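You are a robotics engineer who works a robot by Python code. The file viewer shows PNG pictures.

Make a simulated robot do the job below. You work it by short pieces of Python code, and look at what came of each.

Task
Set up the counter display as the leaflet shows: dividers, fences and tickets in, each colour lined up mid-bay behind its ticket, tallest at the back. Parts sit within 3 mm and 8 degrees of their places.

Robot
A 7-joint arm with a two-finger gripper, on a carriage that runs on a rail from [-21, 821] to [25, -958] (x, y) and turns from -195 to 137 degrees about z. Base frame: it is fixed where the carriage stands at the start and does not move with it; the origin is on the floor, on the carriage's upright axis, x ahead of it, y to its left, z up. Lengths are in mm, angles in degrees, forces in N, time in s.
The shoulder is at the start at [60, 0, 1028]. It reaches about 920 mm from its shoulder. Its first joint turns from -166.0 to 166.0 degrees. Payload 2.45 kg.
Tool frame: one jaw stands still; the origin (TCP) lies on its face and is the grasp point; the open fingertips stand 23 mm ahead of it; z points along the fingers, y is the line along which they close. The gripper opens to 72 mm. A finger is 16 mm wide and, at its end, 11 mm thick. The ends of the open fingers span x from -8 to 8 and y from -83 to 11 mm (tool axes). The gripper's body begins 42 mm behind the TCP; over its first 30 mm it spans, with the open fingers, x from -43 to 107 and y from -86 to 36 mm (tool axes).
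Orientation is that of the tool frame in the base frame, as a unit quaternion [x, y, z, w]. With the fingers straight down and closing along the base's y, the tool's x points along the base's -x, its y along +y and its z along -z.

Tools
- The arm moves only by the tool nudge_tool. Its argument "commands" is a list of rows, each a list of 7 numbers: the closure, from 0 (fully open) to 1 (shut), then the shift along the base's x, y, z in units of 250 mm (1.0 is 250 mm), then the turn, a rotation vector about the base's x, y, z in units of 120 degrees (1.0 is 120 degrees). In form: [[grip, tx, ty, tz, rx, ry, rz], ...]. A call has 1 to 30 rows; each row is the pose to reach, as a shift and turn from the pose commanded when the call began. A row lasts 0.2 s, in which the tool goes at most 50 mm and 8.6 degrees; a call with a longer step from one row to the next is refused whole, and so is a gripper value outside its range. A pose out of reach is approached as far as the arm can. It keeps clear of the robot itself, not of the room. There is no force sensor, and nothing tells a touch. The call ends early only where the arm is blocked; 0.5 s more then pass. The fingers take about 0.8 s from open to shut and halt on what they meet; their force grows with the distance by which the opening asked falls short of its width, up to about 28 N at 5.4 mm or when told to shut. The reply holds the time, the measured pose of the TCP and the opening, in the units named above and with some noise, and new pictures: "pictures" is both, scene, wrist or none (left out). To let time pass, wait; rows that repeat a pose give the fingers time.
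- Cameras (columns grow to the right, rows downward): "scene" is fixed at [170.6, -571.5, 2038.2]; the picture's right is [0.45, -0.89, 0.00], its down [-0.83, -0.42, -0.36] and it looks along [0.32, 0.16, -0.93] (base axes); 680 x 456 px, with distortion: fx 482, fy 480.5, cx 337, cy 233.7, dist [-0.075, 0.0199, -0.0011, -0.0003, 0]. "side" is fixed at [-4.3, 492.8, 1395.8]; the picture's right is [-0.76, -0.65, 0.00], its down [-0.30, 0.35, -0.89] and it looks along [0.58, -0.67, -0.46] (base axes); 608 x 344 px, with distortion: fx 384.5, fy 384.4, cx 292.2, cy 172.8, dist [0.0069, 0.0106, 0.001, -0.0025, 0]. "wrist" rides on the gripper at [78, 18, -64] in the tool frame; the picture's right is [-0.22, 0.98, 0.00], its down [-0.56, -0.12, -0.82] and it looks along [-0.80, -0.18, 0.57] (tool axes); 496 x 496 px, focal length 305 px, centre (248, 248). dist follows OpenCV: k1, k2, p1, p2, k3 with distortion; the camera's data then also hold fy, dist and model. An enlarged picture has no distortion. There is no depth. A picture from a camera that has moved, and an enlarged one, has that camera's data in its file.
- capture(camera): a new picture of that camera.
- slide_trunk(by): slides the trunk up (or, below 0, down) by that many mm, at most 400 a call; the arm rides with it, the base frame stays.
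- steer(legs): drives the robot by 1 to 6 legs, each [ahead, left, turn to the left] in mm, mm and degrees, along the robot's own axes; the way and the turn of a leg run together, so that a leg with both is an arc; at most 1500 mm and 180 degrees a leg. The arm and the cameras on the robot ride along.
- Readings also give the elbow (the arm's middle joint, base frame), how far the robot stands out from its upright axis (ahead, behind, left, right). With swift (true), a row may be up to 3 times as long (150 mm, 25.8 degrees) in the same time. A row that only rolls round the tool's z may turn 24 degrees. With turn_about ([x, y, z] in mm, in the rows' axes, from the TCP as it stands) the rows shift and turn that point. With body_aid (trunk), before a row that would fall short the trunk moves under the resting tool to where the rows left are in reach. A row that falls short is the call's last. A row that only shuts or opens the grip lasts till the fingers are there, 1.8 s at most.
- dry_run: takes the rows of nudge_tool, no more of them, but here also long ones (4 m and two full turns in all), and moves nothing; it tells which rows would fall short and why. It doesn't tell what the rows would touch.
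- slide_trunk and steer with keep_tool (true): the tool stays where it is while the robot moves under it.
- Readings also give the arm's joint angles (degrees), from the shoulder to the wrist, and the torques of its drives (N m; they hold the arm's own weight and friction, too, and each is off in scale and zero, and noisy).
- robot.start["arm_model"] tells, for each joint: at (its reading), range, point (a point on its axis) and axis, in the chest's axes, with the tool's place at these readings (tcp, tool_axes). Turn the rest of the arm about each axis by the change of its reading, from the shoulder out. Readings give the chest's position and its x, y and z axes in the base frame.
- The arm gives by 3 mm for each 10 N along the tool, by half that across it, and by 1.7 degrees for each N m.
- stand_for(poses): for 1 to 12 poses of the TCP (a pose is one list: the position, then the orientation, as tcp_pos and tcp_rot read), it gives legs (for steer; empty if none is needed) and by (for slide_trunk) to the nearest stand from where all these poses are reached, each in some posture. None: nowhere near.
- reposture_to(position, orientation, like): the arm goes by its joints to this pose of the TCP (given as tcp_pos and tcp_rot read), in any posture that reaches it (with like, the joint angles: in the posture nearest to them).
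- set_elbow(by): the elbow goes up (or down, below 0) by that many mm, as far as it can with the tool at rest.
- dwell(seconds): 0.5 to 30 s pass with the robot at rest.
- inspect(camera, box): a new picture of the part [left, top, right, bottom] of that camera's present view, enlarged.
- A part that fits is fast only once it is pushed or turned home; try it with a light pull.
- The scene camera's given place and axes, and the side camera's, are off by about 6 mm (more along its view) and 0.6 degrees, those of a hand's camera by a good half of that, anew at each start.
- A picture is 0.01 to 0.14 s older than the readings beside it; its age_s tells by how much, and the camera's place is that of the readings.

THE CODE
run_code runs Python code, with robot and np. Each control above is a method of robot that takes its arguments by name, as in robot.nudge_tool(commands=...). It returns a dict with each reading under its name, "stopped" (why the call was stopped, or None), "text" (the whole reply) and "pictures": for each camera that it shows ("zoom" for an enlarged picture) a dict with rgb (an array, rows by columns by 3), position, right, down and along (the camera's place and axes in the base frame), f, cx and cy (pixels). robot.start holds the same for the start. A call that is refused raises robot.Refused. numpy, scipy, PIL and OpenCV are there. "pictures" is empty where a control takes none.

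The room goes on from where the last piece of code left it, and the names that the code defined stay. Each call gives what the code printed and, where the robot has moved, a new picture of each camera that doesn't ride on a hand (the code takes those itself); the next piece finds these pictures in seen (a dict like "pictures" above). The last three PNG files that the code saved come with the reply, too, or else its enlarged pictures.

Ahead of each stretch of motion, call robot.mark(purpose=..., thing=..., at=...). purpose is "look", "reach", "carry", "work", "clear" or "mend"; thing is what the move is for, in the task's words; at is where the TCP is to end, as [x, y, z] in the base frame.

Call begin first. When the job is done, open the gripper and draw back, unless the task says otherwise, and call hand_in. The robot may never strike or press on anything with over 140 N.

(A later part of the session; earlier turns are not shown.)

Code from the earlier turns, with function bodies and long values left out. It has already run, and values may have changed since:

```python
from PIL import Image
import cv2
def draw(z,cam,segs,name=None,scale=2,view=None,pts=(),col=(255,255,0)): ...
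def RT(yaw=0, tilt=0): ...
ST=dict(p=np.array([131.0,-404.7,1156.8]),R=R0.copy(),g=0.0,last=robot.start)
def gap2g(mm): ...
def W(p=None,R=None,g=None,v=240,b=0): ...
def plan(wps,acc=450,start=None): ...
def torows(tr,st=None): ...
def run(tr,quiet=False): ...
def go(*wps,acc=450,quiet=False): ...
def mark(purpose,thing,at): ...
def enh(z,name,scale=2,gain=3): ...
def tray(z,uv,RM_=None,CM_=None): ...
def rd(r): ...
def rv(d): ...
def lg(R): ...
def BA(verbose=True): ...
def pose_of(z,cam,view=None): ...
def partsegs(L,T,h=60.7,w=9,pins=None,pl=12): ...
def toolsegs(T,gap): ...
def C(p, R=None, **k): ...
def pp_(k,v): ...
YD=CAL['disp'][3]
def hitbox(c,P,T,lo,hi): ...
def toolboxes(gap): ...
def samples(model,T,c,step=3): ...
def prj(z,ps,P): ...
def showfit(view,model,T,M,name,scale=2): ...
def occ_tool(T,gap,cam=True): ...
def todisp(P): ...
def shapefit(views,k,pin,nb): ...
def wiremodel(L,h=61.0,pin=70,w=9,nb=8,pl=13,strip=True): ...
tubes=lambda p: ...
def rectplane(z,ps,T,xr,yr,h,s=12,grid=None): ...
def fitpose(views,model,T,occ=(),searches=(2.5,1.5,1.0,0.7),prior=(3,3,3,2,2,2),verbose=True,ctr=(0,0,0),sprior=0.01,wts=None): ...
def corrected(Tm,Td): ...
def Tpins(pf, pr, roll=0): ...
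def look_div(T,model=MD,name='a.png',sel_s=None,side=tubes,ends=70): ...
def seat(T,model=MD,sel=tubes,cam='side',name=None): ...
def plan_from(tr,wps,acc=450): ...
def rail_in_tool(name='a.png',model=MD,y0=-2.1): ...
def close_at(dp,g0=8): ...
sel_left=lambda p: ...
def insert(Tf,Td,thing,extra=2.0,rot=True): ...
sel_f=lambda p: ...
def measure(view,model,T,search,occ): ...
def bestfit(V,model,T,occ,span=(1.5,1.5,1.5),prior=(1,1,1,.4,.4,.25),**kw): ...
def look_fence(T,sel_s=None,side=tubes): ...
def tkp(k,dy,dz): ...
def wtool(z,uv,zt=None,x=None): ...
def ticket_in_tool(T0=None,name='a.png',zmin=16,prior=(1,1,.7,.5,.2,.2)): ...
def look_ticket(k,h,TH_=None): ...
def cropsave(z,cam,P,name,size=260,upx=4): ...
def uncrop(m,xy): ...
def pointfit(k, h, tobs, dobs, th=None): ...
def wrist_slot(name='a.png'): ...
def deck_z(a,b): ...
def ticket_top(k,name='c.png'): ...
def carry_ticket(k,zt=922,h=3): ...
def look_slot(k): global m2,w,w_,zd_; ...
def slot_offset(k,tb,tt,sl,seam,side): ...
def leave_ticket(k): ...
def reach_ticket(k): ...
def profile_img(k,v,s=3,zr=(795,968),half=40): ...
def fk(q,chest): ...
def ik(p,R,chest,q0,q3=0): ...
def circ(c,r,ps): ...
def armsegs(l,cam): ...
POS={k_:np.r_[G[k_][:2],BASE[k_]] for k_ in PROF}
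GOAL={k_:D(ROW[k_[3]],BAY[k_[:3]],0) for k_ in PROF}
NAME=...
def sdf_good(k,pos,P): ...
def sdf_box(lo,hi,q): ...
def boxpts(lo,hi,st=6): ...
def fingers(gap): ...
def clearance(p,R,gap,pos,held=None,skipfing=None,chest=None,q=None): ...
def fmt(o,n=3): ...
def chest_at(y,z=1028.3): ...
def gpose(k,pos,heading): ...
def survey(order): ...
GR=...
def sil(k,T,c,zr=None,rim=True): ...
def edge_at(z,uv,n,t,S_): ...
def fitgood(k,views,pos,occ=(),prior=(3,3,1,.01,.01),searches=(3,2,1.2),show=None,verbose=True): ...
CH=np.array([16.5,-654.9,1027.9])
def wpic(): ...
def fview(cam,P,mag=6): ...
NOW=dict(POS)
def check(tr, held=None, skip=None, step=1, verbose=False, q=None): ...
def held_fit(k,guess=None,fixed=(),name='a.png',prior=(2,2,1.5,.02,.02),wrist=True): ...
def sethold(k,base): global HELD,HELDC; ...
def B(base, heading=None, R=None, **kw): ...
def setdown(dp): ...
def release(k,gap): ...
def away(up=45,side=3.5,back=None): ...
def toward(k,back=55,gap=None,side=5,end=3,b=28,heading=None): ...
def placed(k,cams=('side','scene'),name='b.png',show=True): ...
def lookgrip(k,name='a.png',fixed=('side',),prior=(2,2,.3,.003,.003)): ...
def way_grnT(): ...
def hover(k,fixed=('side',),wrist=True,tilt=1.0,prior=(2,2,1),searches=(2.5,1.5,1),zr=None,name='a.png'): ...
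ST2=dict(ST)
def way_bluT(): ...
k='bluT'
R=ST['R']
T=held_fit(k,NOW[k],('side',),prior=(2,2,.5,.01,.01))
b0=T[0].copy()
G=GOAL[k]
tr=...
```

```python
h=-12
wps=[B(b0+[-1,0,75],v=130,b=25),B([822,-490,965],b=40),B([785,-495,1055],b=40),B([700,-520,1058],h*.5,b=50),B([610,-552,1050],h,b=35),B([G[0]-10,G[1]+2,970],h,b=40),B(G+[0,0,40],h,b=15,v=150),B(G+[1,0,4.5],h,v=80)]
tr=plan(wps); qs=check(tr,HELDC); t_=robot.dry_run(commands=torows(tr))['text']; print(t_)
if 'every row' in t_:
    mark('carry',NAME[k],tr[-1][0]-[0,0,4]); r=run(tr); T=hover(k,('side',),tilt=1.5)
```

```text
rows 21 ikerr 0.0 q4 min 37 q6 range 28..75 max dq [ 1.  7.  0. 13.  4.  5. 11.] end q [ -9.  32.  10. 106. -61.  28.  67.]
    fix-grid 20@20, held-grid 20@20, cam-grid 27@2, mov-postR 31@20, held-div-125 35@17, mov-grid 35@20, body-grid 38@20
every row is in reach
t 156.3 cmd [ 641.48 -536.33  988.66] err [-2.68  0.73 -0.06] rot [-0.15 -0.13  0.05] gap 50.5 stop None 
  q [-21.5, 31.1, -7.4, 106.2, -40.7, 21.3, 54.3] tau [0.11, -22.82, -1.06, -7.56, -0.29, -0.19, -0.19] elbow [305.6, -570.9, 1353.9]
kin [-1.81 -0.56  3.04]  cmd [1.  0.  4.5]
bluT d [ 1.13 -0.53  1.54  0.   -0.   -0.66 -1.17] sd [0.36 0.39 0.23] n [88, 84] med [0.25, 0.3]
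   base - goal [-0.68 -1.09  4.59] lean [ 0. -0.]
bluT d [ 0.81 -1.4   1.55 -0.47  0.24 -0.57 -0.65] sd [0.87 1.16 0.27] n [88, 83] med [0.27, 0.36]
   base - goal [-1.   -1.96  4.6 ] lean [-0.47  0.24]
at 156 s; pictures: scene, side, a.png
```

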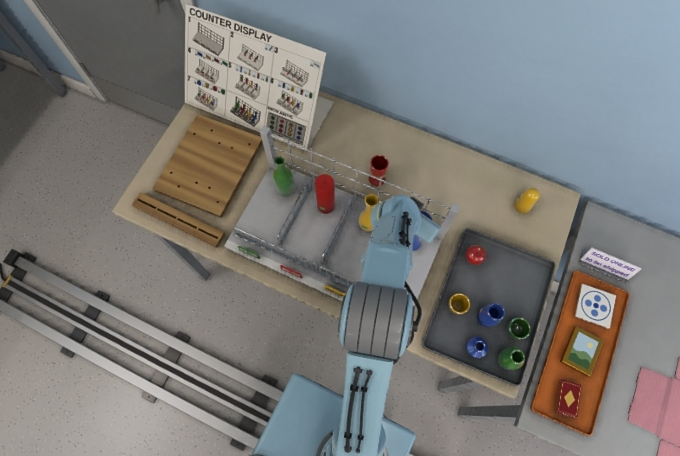

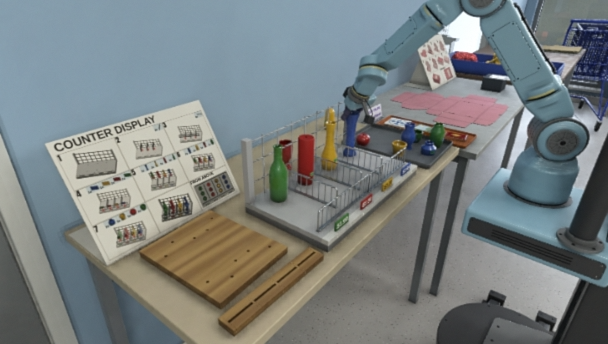

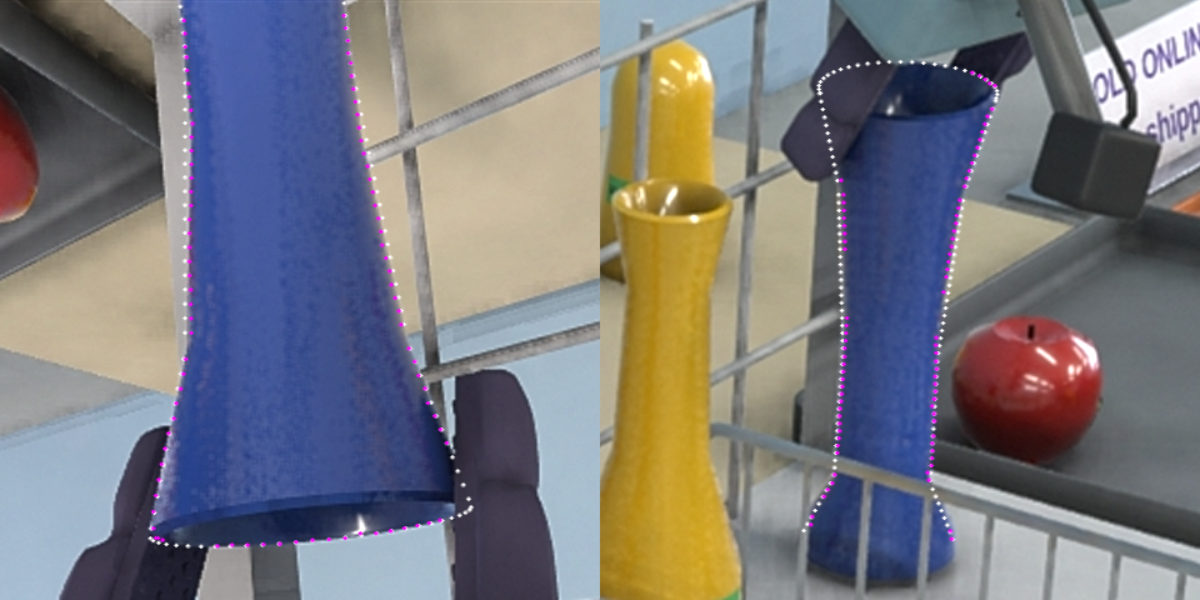

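```python
r=setdown([1.3,1.4,-4.6])
T=hover(k,('side',),tilt=1.5)
NOW[k]=GOAL[k].copy(); ST2=dict(ST); ST2['g']=gap2g(66)
k2='redM'
for hd in (70,80,88,95,105):
  for tl in (10,16,22):
    g_=GR[k2]; GR[k2]=(g_[0],g_[1],tl,hd)+g_[4:]; p,R=gpose(k2,POS[k2],hd); q,e=ik(p,R,CH,[-17,68,0,42,-5,78,-99]); GR[k2]=g_
    print(hd,tl,p.round(),q.round(),'e%.0f'%e,fmt(clearance(p+3*R[:,1],R,64,NOW,skipfing=k2,chest=CH,q=q),4))
```

```text
t 157.0 cmd [ 642.78 -534.93  984.06] err [-2.98 -0.37  1.84] rot [-0.15 -0.13  0.05] gap 50.5 stop None 
  q [-21.8, 31.6, -7.7, 106.1, -40.8, 20.8, 54.8] tau [0.54, -22.33, -0.39, -7.1, -0.16, 0.01, -0.2] elbow [303.7, -567.4, 1354.8]
kin [-0.81 -0.26  0.34]  cmd [ 2.3  1.4 -0.1]
bluT d [ 1.08 -0.47  1.49 -0.    0.   -0.68 -0.6 ] sd [0.36 0.39 0.22] n [87, 82] med [0.25, 0.37]
   base - goal [ 0.27 -0.72  1.83] lean [-0.  0.]
bluT d [ 1.82 -2.11  1.31 -0.72 -0.13 -0.51 -0.67] sd [0.8  1.23 0.27] n [85, 89] med [0.22, 0.33]
   base - goal [ 1.02 -2.37  1.66] lean [-0.72 -0.13]
70 10 [ 757. -387.  898.] [-20.  68.  -0.  40. -13.  77. -75.] e0 cam-grid -4, neck-grid 8, brk-grid 11, wrist-grid 17
70 16 [ 757. -389.  898.] [-18.  65.  -0.  47.  -4.  68. -77.] e0 cam-grid -4, neck-grid 2, brk-grid 8, wrist-grid 9
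70 22 [ 756. -390.  897.] [-17.  63.   0.  53.   6.  61. -81.] e0 cam-grid -4, neck-grid -3, wrist-grid -1, brk-grid 5
80 10 [ 756. -392.  898.] [-19.  69.  -0.  39. -13.  80. -87.] e0 cam-grid 5, neck-grid 11, wrist-grid 20, ring-grid 23
80 16 [ 756. -393.  898.] [-18.  67.  -0.  45.  -4.  73. -90.] e0 cam-grid 4, neck-grid 8, wrist-grid 14, fore-grid 19
80 22 [ 756. -394.  897.] [-16.  65.  -0.  49.   5.  68. -94.] e0 cam-grid 3, neck-grid 5, wrist-grid 7, fore-grid 12
88 10 [ 756. -395.  898.] [-19.  70.  -0.  36. -14.  83. -97.] e0 neck-grid 13, cam-grid 20, fore-grid 22, wrist-grid 23
88 16 [ 756. -396.  898.] [-17.  68.  -0.  41.  -6.  78. -99.] e0 neck-grid 12, wrist-grid 19, cam-grid 20, fore-grid 20
88 22 [ 756. -398.  897.] [ -16.   67.    0.   45.    3.   74. -103.] e0 neck-grid 12, wrist-grid 14, fore-grid 16, cam-grid 19
95 10 [ 757. -398.  898.] [ -18.   71.   -0.   34.  -15.   87. -105.] e0 neck-grid 16, fore-grid 22, wrist-grid 26, ring-grid 27
95 16 [ 757. -399.  898.] [ -17.   70.    0.   38.   -7.   83. -108.] e0 neck-grid 17, fore-grid 20, wrist-grid 25, ring-grid 27
95 22 [ 757. -401.  897.] [ -15.   69.    0.   40.    0.   81. -111.] e0 fore-grid 16, neck-grid 18, wrist-grid 22, ring-grid 28
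105 10 [ 758. -402.  898.] [ -18.   73.    0.   29.  -17.   92. -117.] e0 fore-grid 21, neck-grid 21, body-grid 30, ring-grid 30
105 16 [ 758. -404.  898.] [ -16.   73.    0.   30.  -11.   92. -120.] e0 fore-grid 20, neck-grid 25, body-grid 31, ring-grid 32
105 22 [ 758. -405.  897.] [ -15.   73.    0.   31.   -5.   92. -123.] e0 fore-grid 14, neck-grid 28, body-grid 33, wrist-grid 33
at 157 s; pictures: scene, side, a.png
```

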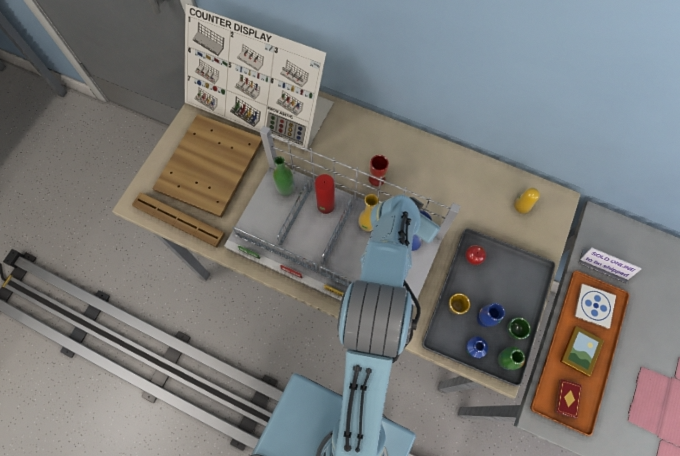

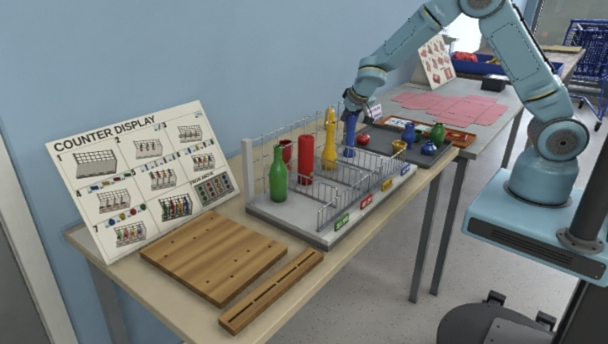

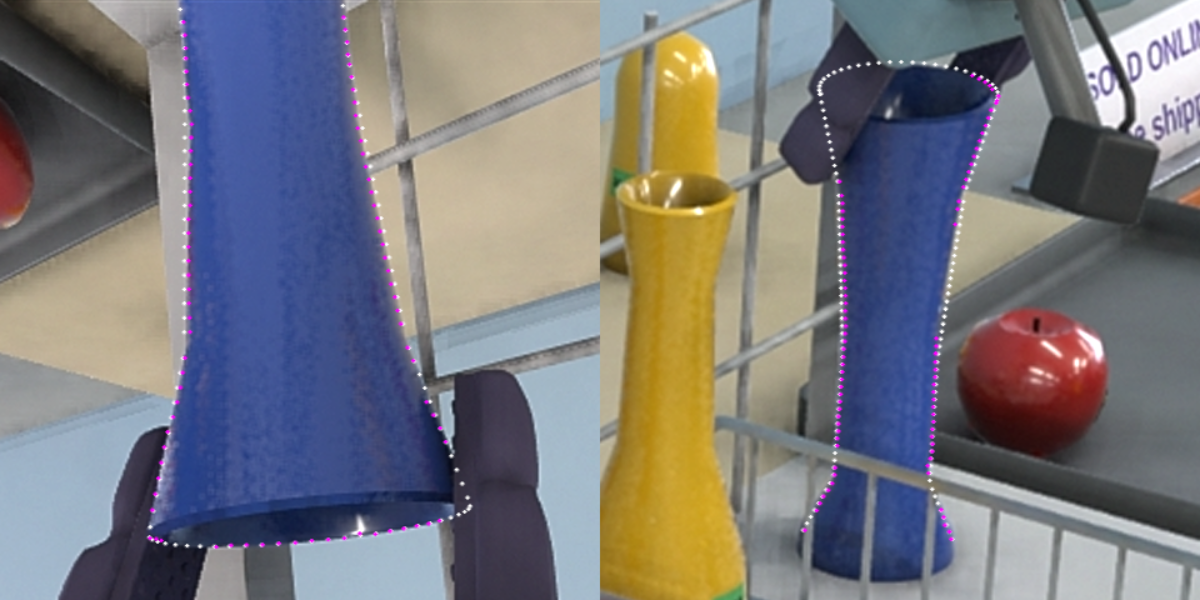

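```python
z,ps=fview('scene',G+[0,0,30],6)
circ=lambda c,r_,n=72:[c+np.array([r_*np.cos(t),r_*np.sin(t),0]) for t in np.linspace(0,2*np.pi,n+1)]
im1=draw(z,'scene',[circ(G+[0,0,1.5],25.5)],scale=2)
z2,ps2=fview('side',G+[0,0,20],6)
im2=draw(z2,'side',[circ(G+[0,0,1.5],25.5)],scale=2)
Image.fromarray(im1).save('a.png'); Image.fromarray(im2).save('b.png')
```

```text
at 157 s; pictures: a.png, b.png
```

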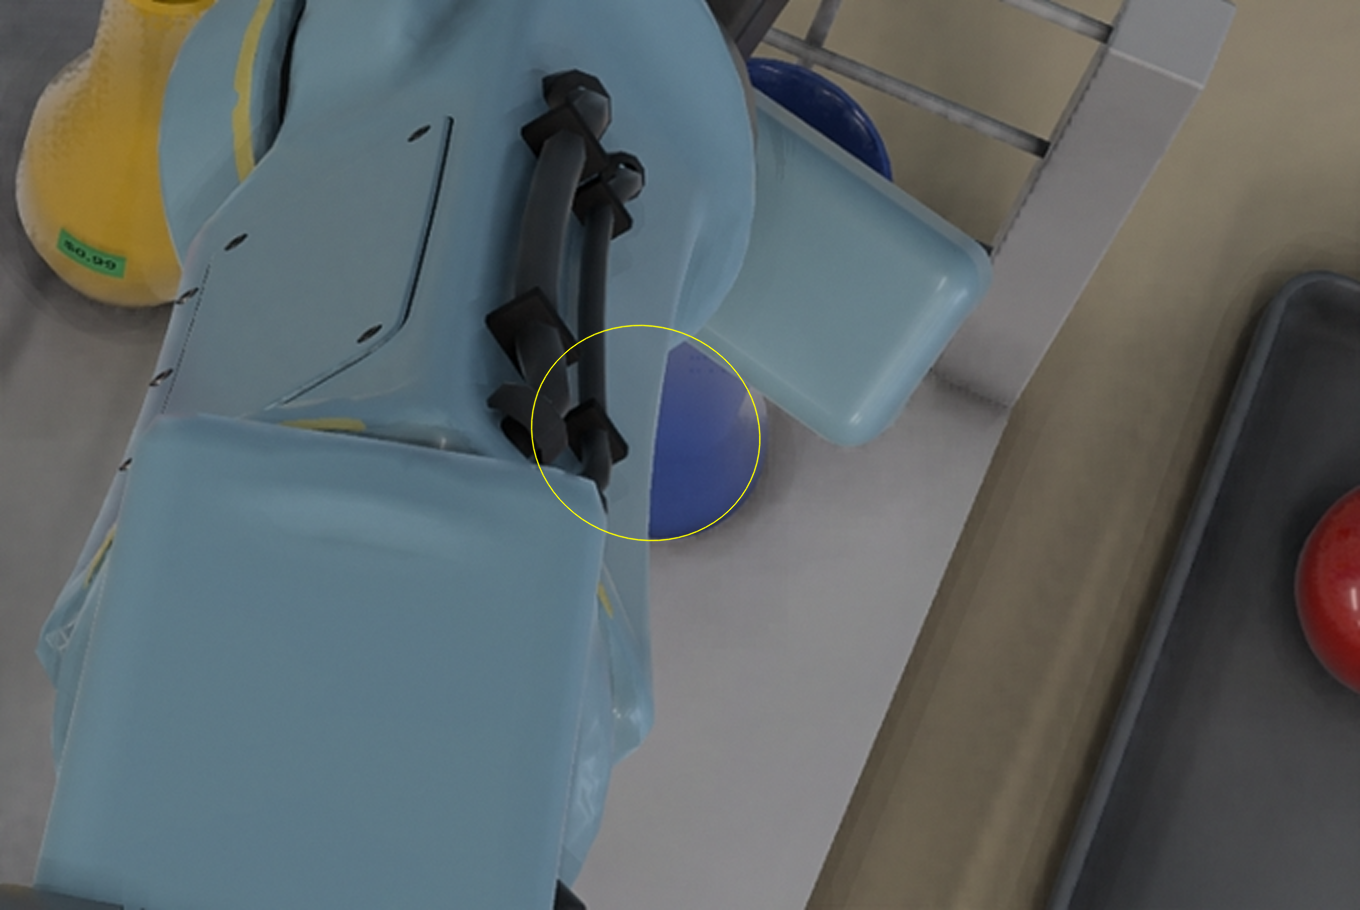

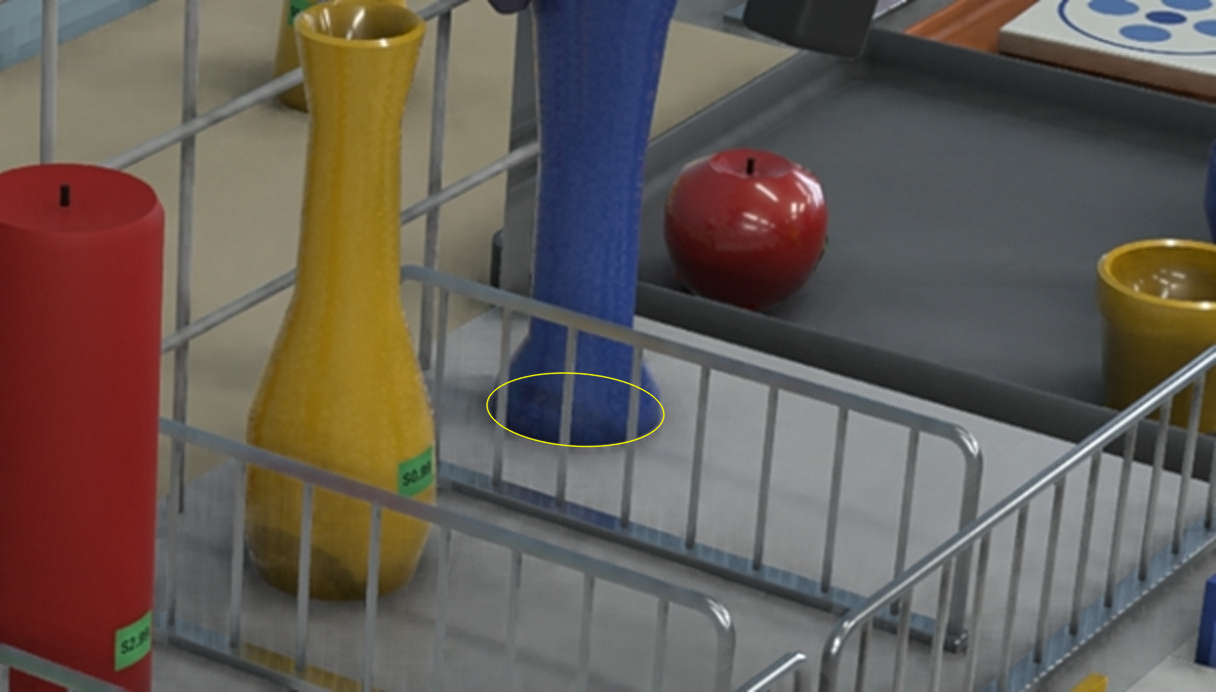

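```python
p0=ST['p'].copy(); mark('carry',NAME[k],p0+[-0.5,2.2,0])
r=go(W(p0+[0,0.6,3.5],v=30,b=1),W(p0+[-0.5,2.3,3.5],v=30,b=1),W(p0+[-0.5,2.3,-0.2],v=30))
z,ps=fview('scene',G+[0,0,30],6); im1=draw(z,'scene',[circ(G+[0,0,1.5],24.2)],scale=2)
z2,ps2=fview('side',G+[0,0,20],6); im2=draw(z2,'side',[circ(G+[0,0,1.5],24.2)],scale=2)
T=hover(k,('side',),tilt=1.5)
Image.fromarray(np.hstack([im1[250:600,450:850],im2[200:550,380:780]])).resize((1600,700),Image.LANCZOS).save('a.png')
```

```text
t 157.7 cmd [ 642.28 -532.63  983.86] err [-3.58  0.63  1.74] rot [-0.29 -0.12  0.13] gap 50.5 stop None 
  q [-22.2, 31.7, -7.8, 106.0, -40.8, 21.1, 54.9] tau [-0.07, -20.51, -0.61, -6.65, -0.17, -0.2, -0.19] elbow [305.9, -565.8, 1353.1]
kin [-1.91  2.66  0.11]  cmd [ 1.8  3.7 -0.3]
bluT d [ 0.98 -0.16  1.49 -0.   -0.   -0.74 -0.52] sd [0.4  0.39 0.23] n [84, 72] med [0.17, 0.31]
   base - goal [-0.93  2.5   1.59] lean [-0. -0.]
bluT d [ 1.66 -1.28  1.34 -0.74 -0.49 -0.75 -0.5 ] sd [0.77 1.18 0.23] n [88, 73] med [0.2, 0.32]
   base - goal [-0.25  1.39  1.45] lean [-0.74 -0.49]
at 158 s; pictures: scene, side, a.png
```

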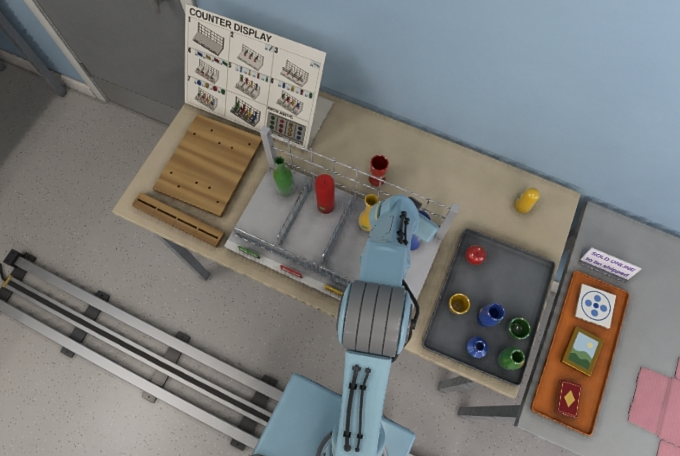

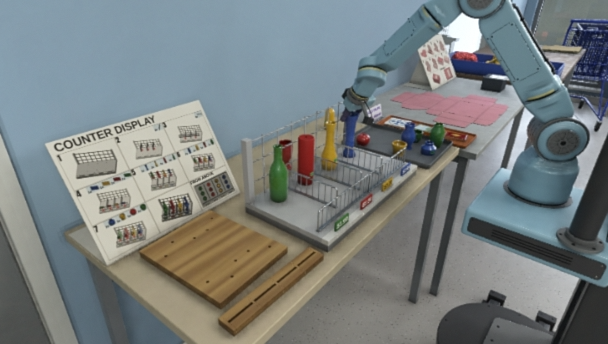

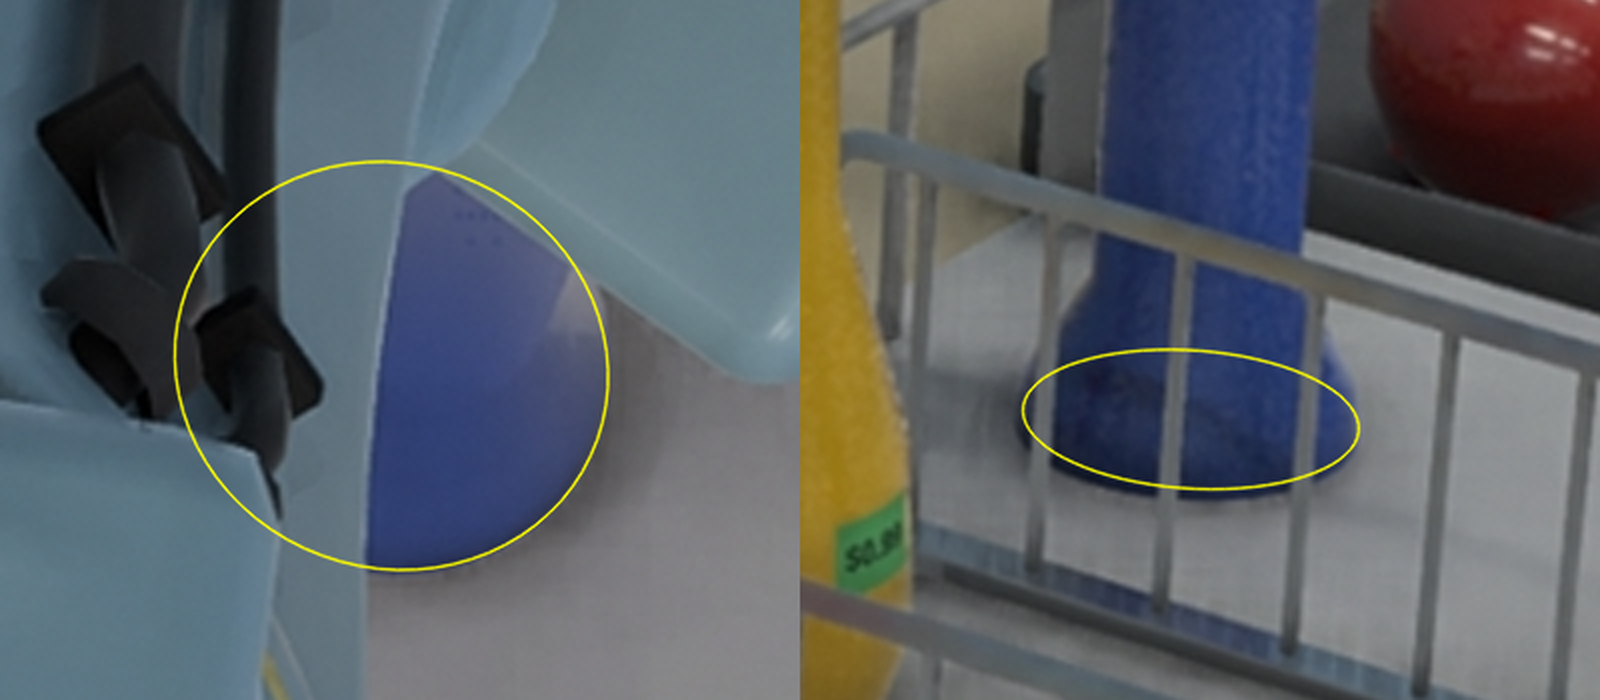

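```python
ST2=dict(ST); ST2['g']=gap2g(66)
GR['redM']=(886,12,15,91,25,-655,0)
def way_redM():
    p,R=gpose('redM',POS['redM'],91); y_,z_=R[:,1],R[:,2]
    return away(50,side=3)+[W([615,-535,1085],RT(8,24),b=40),W([705,-505,1095],RT(75,17),b=45),W([742,-455,1020],R,gap2g(64),b=35),W(p+4.5*y_-48*z_,b=22,v=150),W(p+3*y_,v=90)]
tr=plan(way_redM(),start=ST2); qs=check(tr,verbose=True); print(robot.dry_run(commands=torows(tr))['text'])
```

```text
0 [ 639. -529.  991.] [-23.  31.  -8. 106. -40.  22.  54.] e0 fix-bluT 5, mov-bluT 8, fix-grid 22
1 [ 627. -526. 1011.] [-24.  28.  -8. 107. -39.  24.  52.] e0 fix-bluT 7, mov-bluT 9, fix-grid 34
2 [ 617. -525. 1037.] [-24.  25.  -8. 106. -31.  27.  39.] e0 fix-bluT 30, mov-bluT 31, fix-grid 44
3 [ 616. -529. 1056.] [-22.  23.  -8. 105. -19.  30.  19.] e0 fix-bluT 48, mov-postR 49, mov-bluT 49
4 [ 616. -533. 1076.] [-20.  22.  -8. 102. -10.  36.  -0.] e0 mov-postR 52, mov-grid 58, fix-grid 62
5 [ 622. -533. 1085.] [-19.  23.  -8.  99.  -5.  41. -15.] e0 mov-postR 52, mov-grid 55, fix-grid 64
6 [ 632. -529. 1087.] [-18.  24.  -8.  96.  -1.  44. -28.] e0 mov-postR 46, mov-grid 48, fix-grid 59
7 [ 642. -526. 1088.] [-17.  26.  -8.  93.   2.  48. -40.] e0 mov-grid 44, mov-postR 47, fix-grid 55
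8 [ 653. -522. 1089.] [-16.  28.  -8.  89.   3.  53. -51.] e0 mov-grid 45, mov-postR 52, fix-grid 52
9 [ 663. -519. 1090.] [-15.  30.  -8.  84.   4.  58. -61.] e0 fix-grid 48, mov-grid 49, mov-postR 62
10 [ 673. -516. 1091.] [-14.  33.  -8.  80.   3.  64. -70.] e0 fix-grid 47, mov-grid 58, mov-postR 76
11 [ 683. -512. 1093.] [-14.  35.  -8.  75.   2.  70. -80.] e0 fix-grid 47, mov-grid 69, mov-postR 91
12 [ 694. -509. 1094.] [-13.  38.  -8.  69.   0.  77. -89.] e0 fix-grid 48, mov-grid 80, fix-bluT 96
13 [ 704. -503. 1089.] [-13.  41.  -8.  63.  -1.  82. -96.] e0 fix-grid 44, mov-grid 89, cam-grid 92
14 [ 717. -489. 1070.] [ -14.   46.   -8.   58.   -3.   86. -102.] e0 fix-grid 29, cam-grid 73, cam-postR 77
15 [ 733. -467. 1039.] [ -15.   52.   -8.   51.   -4.   89. -108.] e0 fix-grid 29, cam-grid 45, body-grid 52
16 [ 742. -450. 1012.] [ -16.   56.   -8.   46.   -4.   90. -110.] e0 cam-grid 25, body-grid 31, fix-grid 37
17 [ 746. -436.  987.] [ -17.   59.   -8.   44.   -4.   88. -109.] e0 cam-grid 18, body-grid 22, brk-grid 36
18 [ 750. -421.  963.] [ -18.   62.   -8.   43.   -3.   86. -108.] e0 cam-grid 22, ring-grid 24, body-grid 26
19 [ 752. -411.  941.] [ -19.   64.   -8.   42.   -2.   85. -107.] e0 fix-redM 23, ring-grid 24, cam-grid 24
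20 [ 753. -405.  925.] [ -19.   66.   -8.   41.   -1.   83. -106.] e0 fix-redM 8, mov-redM 13, neck-grid 20
21 [ 753. -400.  908.] [ -19.   67.   -8.   41.   -0.   82. -106.] e0 fix-redM 4, mov-redM 11, neck-grid 15
22 [ 753. -398.  898.] [ -20.   68.   -8.   41.    0.   81. -105.] e0 fix-redM 3, mov-redM 11, neck-grid 14
rows 23 ikerr 0.0 q4 min 41 q6 range 22..90 max dq [ 2.  6.  0.  7. 12.  7. 20.] end q [ -20.   68.   -8.   41.    0.   81. -105.]
    fix-redM 3@22, fix-bluT 5@0, mov-bluT 8@0, mov-redM 11@21, neck-grid 14@22, cam-grid 18@17, fore-grid 21@22
every row is in reach
at 158 s; pictures: scene, side
```

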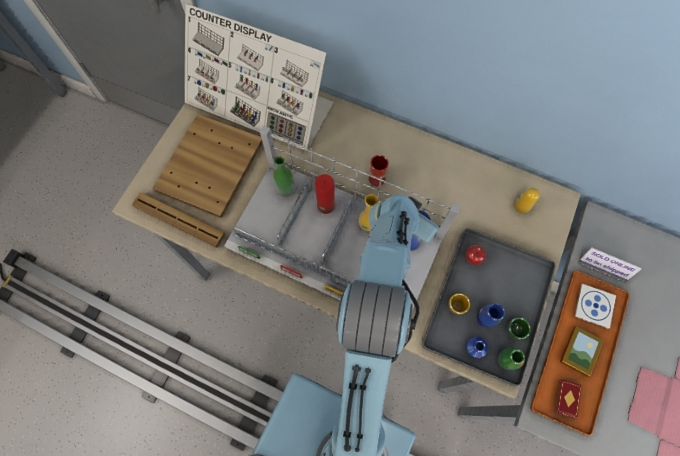

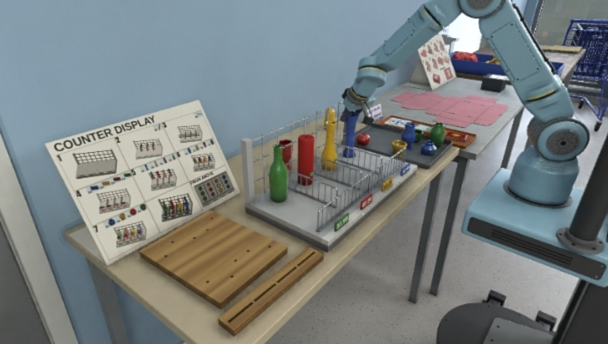

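```python
p,R=rd(ST['last']); q=np.array(ST['last']['joint angles']); _,_,J=fk(q,CH); wc=p-181.6*R[:,2]
def ring(c,r_,ax,n=48):
    ax=ax/np.linalg.norm(ax); u=np.cross(ax,[0.3,0.5,0.8]);u/=np.linalg.norm(u);v=np.cross(ax,u); return [c+r_*(u*np.cos(t)+v*np.sin(t)) for t in np.linspace(0,2*np.pi,n+1)]
ims=[]
for cam in('side','scene'):
    z,ps=fview(cam,p-130*R[:,2],3.2)
    segs=[ring(c,r_,c-ps[0]) for c,r_ in [(wc,62),(p-130*R[:,2],52)]+[(wc-J[4][1]*s,50) for s in(80,160)]]
    ims.append(draw(z,cam,segs,scale=1.6))
Image.fromarray(ims[0]).save('a.png');Image.fromarray(ims[1]).save('b.png')
```

```text
at 158 s; pictures: a.png, b.png
```

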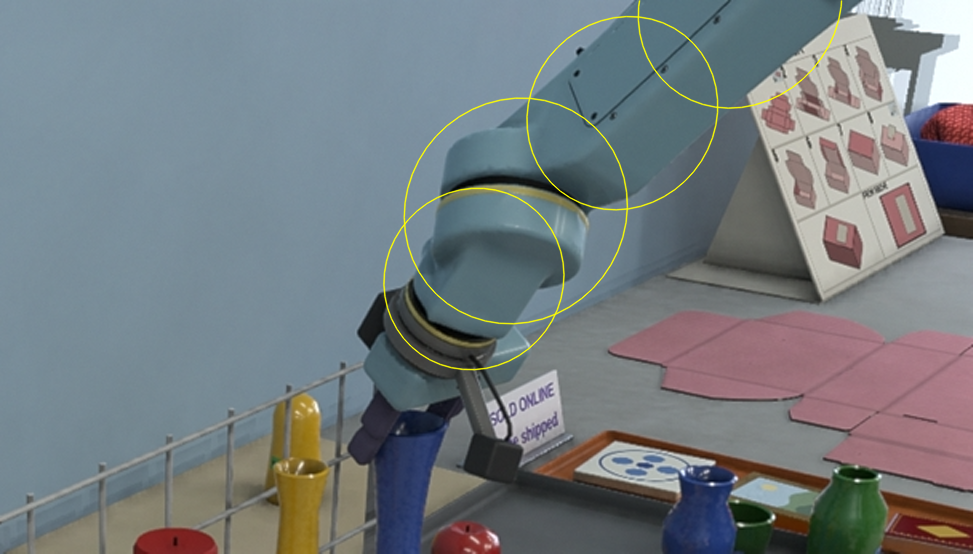

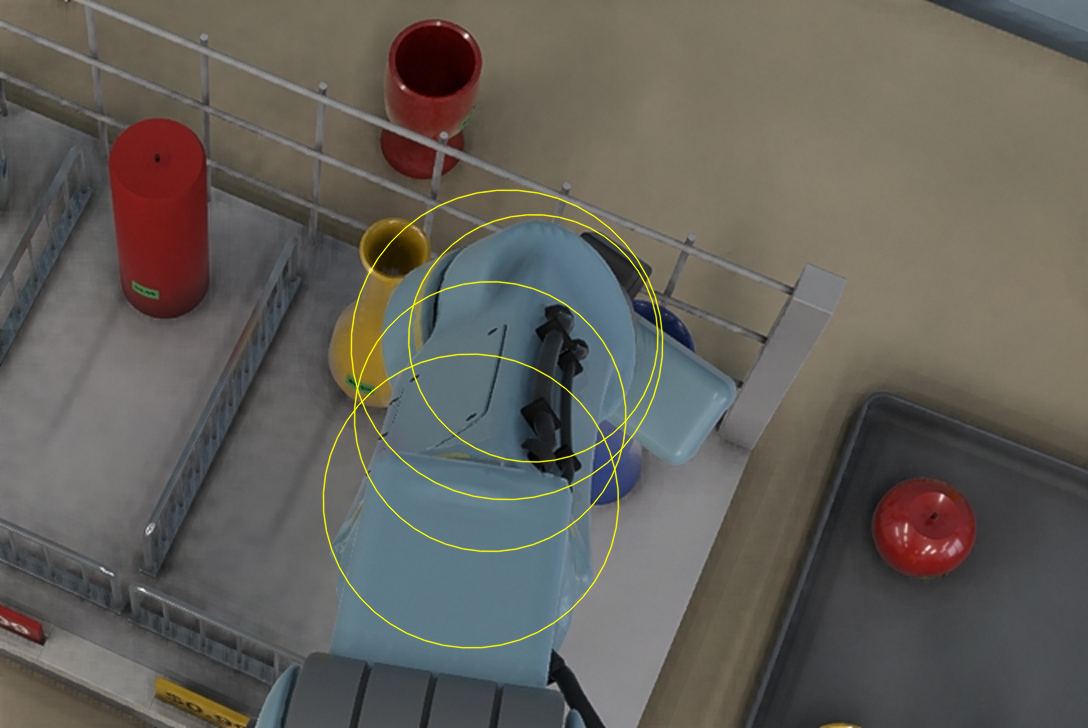

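```python
r=release('bluT',66)
k='redM'; tr=plan(way_redM()); mark('reach',NAME[k],tr[-1][0]); r=run(tr)
try: placed('bluT')
except Exception as e: print(e)
dp,T=lookgrip(k,fixed=('side',))
```

```text
t 163.3 cmd [ 753.45 -397.55  897.59] err [-1.85  0.65 -0.39] rot [ 0.11  0.03 -0.01] gap 64.2 stop None 
  q [-6.0, 70.9, 36.1, 42.4, -43.8, 79.4, -87.6] tau [0.44, -32.77, 3.95, -7.3, 0.22, -0.13, -0.13] elbow [465.3, -589.2, 1131.8]
bluT d [ 0.7  -0.67 -0.01  0.   -0.   -0.68  0.  ] sd [0.63 1.01 0.3 ] n [126, 0] med [0.39, None]
placed bluT off (a,b,h) [ 0.68 -0.69 -0.01]
redM d [ 0.02 -1.89 -0.6   0.    0.   -0.78 -2.01] sd [0.19 0.28 0.23] n [69, 42] med [0.18, 0.36]
wanted - now (tool axes) [ 2.53 -4.82 -0.47]  base [ 4.86 -2.48 -0.21] from prior [ 0.55 -4.83 -0.56]
at 163 s; pictures: scene, side, b.png, a.png
```

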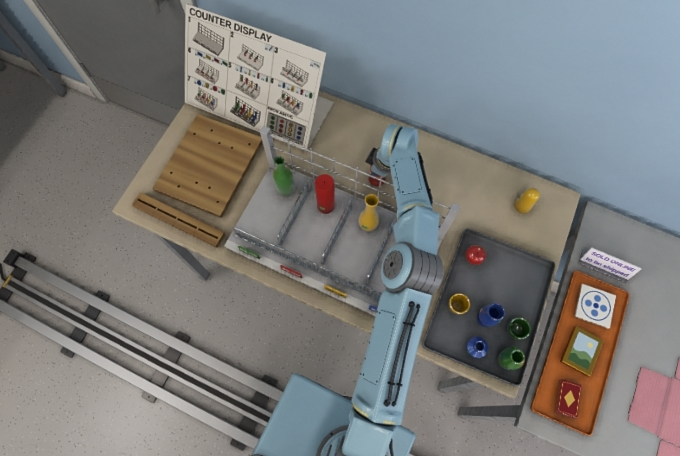

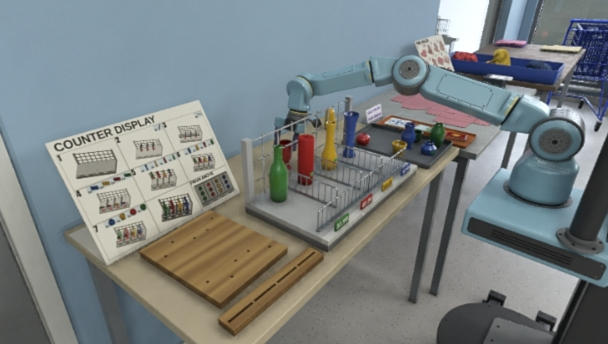

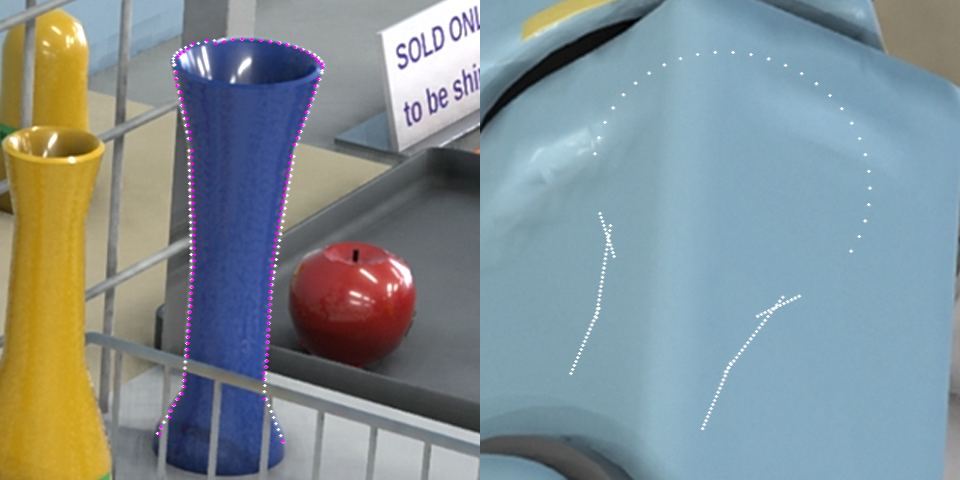

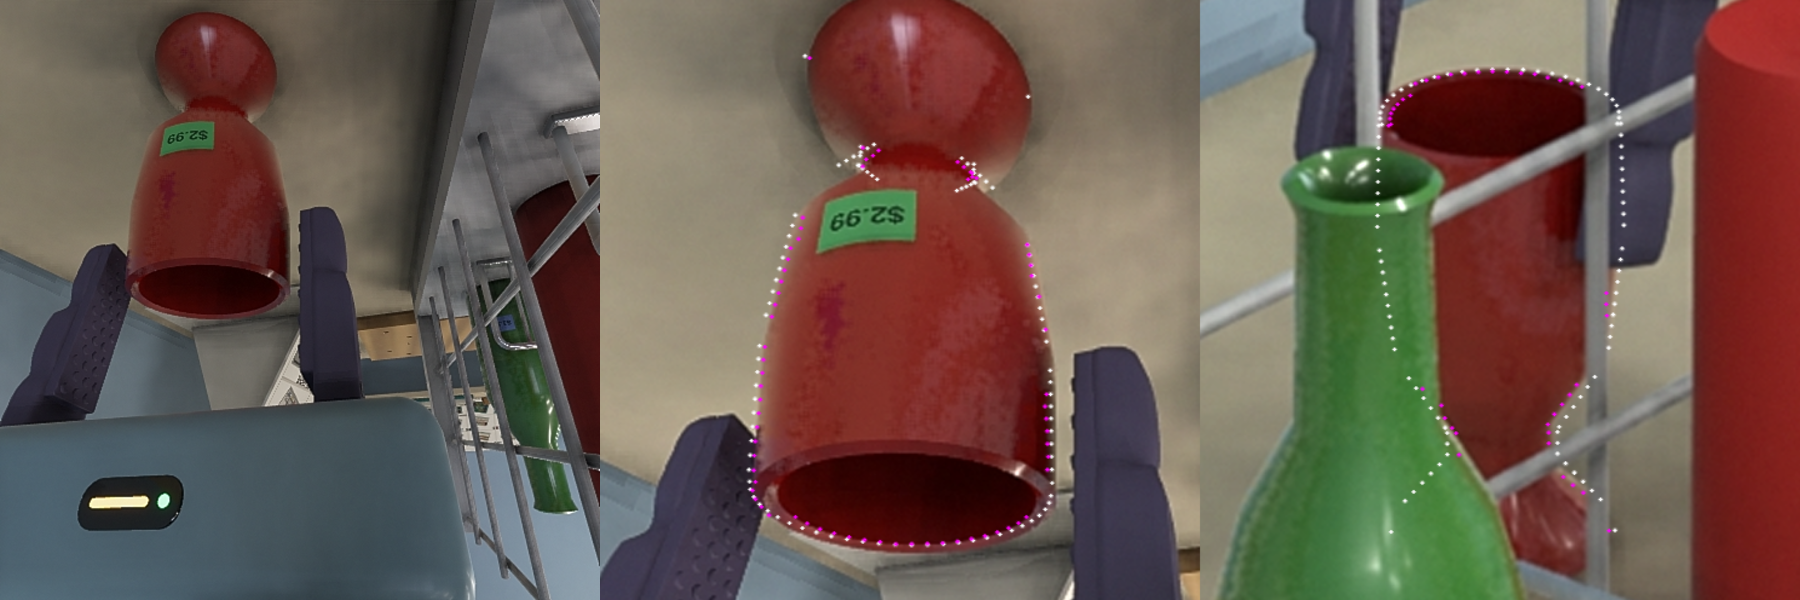

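```python
R=ST['R']; r=close_at(R@np.array([0.8,-5.0,0]),g0=56)
w=wpic(); T_=rd(ST['last'])
T,im=fitgood(k,[w],NOW[k],occ=occ_tool(T_,49,cam=False),show=True,prior=(2,2,.3,.003,.003),searches=(1.5,1,0.8)); Image.fromarray(cv2.resize(im,None,fx=1.5,fy=1.5)).save('a.png')
b0=T[0].copy(); b0[2]=800.2; sethold(k,b0); print(b0,HELD,HELDC)
G=GOAL[k]; h=YD; p0=ST['p'].copy(); R=ST['R']
wps=[W(p0-45*R[:,2],v=130,b=22),W([746,-455,1020],b=40),W([722,-505,1150],b=45),B([640,-430,1052],55,b=55),B([560,-330,1020],15,b=50),B([G[0]-6,G[1],940],h,b=35),B(G+[0,0,40],h,b=15,v=150),B(G+[1,0,4],h,v=80)]
tr=plan(wps); qs=check(tr,HELDC,verbose=True); t_=robot.dry_run(commands=torows(tr))['text']; print(t_)
```

```text
t 164.4 cmd [ 758.46 -398.23  897.38] err [-1.86  1.13 -1.28] rot [ 0.19  0.12 -0.  ] gap 48.8 stop None 
  q [-6.7, 72.1, 35.8, 39.3, -44.1, 81.5, -89.3] tau [0.06, -32.85, 3.63, -6.78, 0.19, -0.17, -0.07] elbow [468.2, -583.9, 1123.5]
redM d [-0.51  0.01 -0.09  0.    0.   -0.07] sd [0.28 0.66 0.34] n [62] med [0.11]
[ 780.88 -393.94  800.2 ] ('redM', array([ 22.48, -24.52,  93.22])) ('redM', array([ 21.39, -22.49,  94.88]))
0 [ 759. -402.  913.] [ -7.  71.  36.  38. -45.  84. -91.] e0 neck-grid 21, ring-grid 30, cam-grid 31
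1 [ 758. -410.  937.] [ -6.  69.  36.  38. -45.  86. -92.] e0 neck-grid 30, ring-grid 30, cam-grid 30
2 [ 755. -423.  964.] [ -5.  66.  36.  40. -45.  88. -93.] e0 cam-grid 27, ring-grid 29, body-grid 31
3 [ 749. -445. 1003.] [ -2.  62.  36.  43. -44.  91. -95.] e0 cam-grid 27, body-grid 30, fix-grid 45
4 [ 741. -464. 1044.] [ -1.  58.  36.  43. -45.  95. -97.] e0 fix-grid 40, held-grid 50, cam-grid 54
5 [ 734. -481. 1087.] [   0.   55.   36.   42.  -46.  101. -100.] e0 held-grid 44, fix-grid 52, held-yelT 92
6 [ 727. -494. 1122.] [   1.   53.   36.   40.  -48.  106. -104.] e0 held-grid 37, fix-grid 80, held-bluT 93
7 [ 710. -494. 1148.] [  2.  49.  36.  44. -45. 104. -98.] e0 held-grid 35, held-bluT 96, held-yelT 98
8 [ 692. -480. 1150.] [  3.  44.  36.  53. -41.  97. -86.] e0 held-grid 31, held-yelT 84, held-bluT 92
9 [ 670. -462. 1150.] [  3.  40.  36.  61. -37.  89. -73.] e0 held-grid 31, held-yelT 69, held-bluT 91
10 [ 649. -444. 1149.] [  2.  36.  36.  68. -35.  82. -60.] e0 held-grid 31, held-yelT 62, held-bluT 94
11 [ 628. -426. 1148.] [  1.  33.  36.  73. -34.  77. -47.] e0 held-grid 31, held-yelT 61, held-bluT 101
12 [ 611. -406. 1145.] [ -1.  32.  36.  77. -35.  74. -35.] e0 held-grid 36, held-yelT 57, held-redT 90
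13 [ 597. -385. 1139.] [ -4.  31.  36.  79. -37.  71. -22.] e0 held-grid 45, held-yelT 52, held-redT 74
14 [ 584. -363. 1133.] [ -7.  31.  36.  81. -40.  70.  -9.] e0 held-yelT 51, held-grid 57, held-redT 61
15 [ 571. -342. 1127.] [-10.  31.  36.  82. -43.  70.   4.] e0 held-redT 52, held-yelT 62, held-grid 70
16 [ 559. -323. 1120.] [-13.  31.  36.  82. -47.  70.  15.] e0 held-redT 46, held-yelT 78, held-grid 83
17 [ 552. -308. 1102.] [-16.  33.  36.  83. -50.  70.  26.] e0 held-redT 32, held-yelT 88, held-grid 92
18 [ 551. -297. 1069.] [-17.  36.  36.  84. -54.  68.  37.] e0 held-redT 23, fix-redT 79, held-div0 80
19 [ 553. -291. 1034.] [-18.  39.  36.  86. -57.  65.  46.] e0 held-redT 22, fix-redT 52, held-div0 53
20 [ 555. -289. 1005.] [-18.  41.  36.  87. -59.  63.  51.] e0 held-redT 19, held-div125 38, held-div0 38
21 [ 557. -289.  978.] [-18.  44.  36.  88. -62.  60.  54.] e0 held-redT 16, fix-redT 36, held-div125 36
22 [ 558. -289.  961.] [-18.  45.  36.  89. -63.  58.  57.] e0 held-redT 15, fix-redT 35, held-div0 36
23 [ 558. -289.  946.] [-18.  47.  36.  90. -65.  57.  59.] e0 held-redT 15, box-redT 31, mov-div0 31
24 [ 559. -289.  935.] [-18.  48.  36.  90. -66.  56.  60.] e0 held-redT 15, box-redT 22, mov-div0 24
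rows 25 ikerr 0.0 q4 min 38 q6 range 56..106 max dq [ 3.  4.  0.  9.  4.  8. 13.] end q [-18.  48.  36.  90. -66.  56.  60.]
    held-redT 15@24, neck-grid 21@0, box-redT 22@24, mov-div0 24@24, cam-grid 27@2, fix-div125 28@24, ring-grid 29@2
every row is in reach
at 164 s; pictures: scene, side, a.png
```

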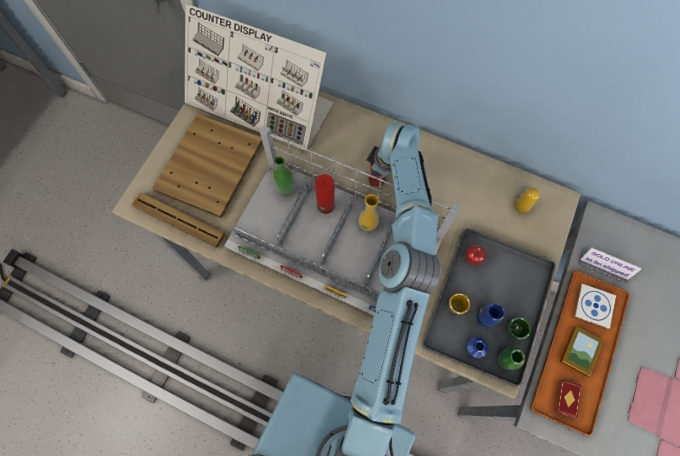

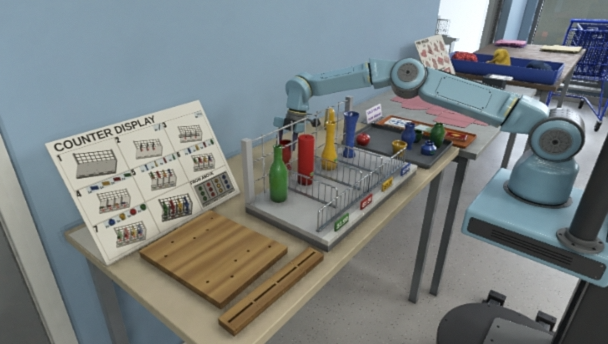

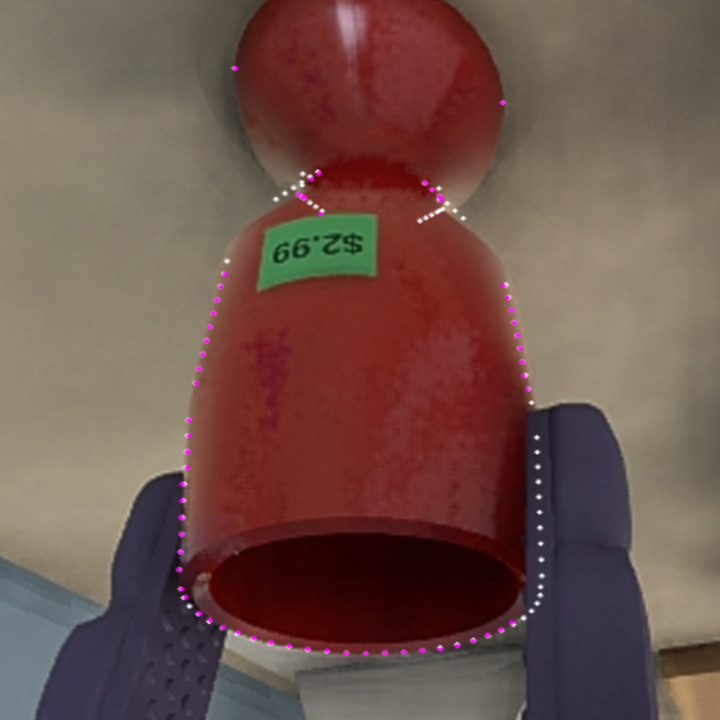

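```python
E0=np.array([-1.8,0.3,0.0])
def B(base,heading=None,R=None,**kw):
    if R is None: R=ST['R'] if heading is None else RT(heading,GR[HELD[0]][2])
    return W(np.array(base,float)-R@HELD[1]-E0,R,**kw)
wps=[W(p0-45*R[:,2],v=130,b=22),W([746,-455,1020],b=40),W([722,-505,1150],b=45),B([640,-430,1052],55,b=55),B([552,-330,1020],15,b=50),B([G[0]-10,G[1],940],h,b=35),B(G+[-1,0,40],h,b=15,v=150),B(G+[0.3,0,4],h,v=80)]
tr=plan(wps); qs=check(tr,HELD)
mark('carry',NAME[k],tr[-1][0]-[0,0,4]); r=run(tr); T=hover(k,('side',),tilt=1.5,searches=(1.5,1,.8))
```

```text
rows 25 ikerr 0.0 q4 min 38 q6 range 56..106 max dq [ 3.  4.  0.  9.  4.  8. 13.] end q [-18.  48.  36.  89. -66.  56.  60.]
    held-redT 14@24, box-redT 20@24, neck-grid 21@0, mov-div0 25@24, fix-div125 26@24, cam-grid 27@2, ring-grid 29@2
t 169.9 cmd [ 561.28 -287.6   934.08] err [-3.18  0.2  -0.08] rot [-0.13  0.29  0.27] gap 48.8 stop None 
  q [-31.0, 43.5, 13.8, 89.6, -42.1, 46.4, 48.5] tau [0.23, -25.75, 1.64, -7.85, -0.17, -0.08, -0.15] elbow [334.2, -488.1, 1296.8]
kin [-1.46 -0.31  3.96]  cmd [3.53 1.77 2.68]
redM d [ 0.27  0.54 -0.05 -0.   -0.    0.08 -0.43] sd [0.4  0.33 0.27] n [49, 41] med [0.12, 0.2]
   base - goal [-1.18  0.23  3.9 ] lean [-0. -0.]
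redM d [ 0.31  0.37 -0.02 -0.37 -0.23  0.17 -0.42] sd [0.64 0.59 0.28] n [53, 38] med [0.17, 0.2]
   base - goal [-1.15  0.07  3.94] lean [-0.37 -0.23]
at 170 s; pictures: scene, side, a.png
```

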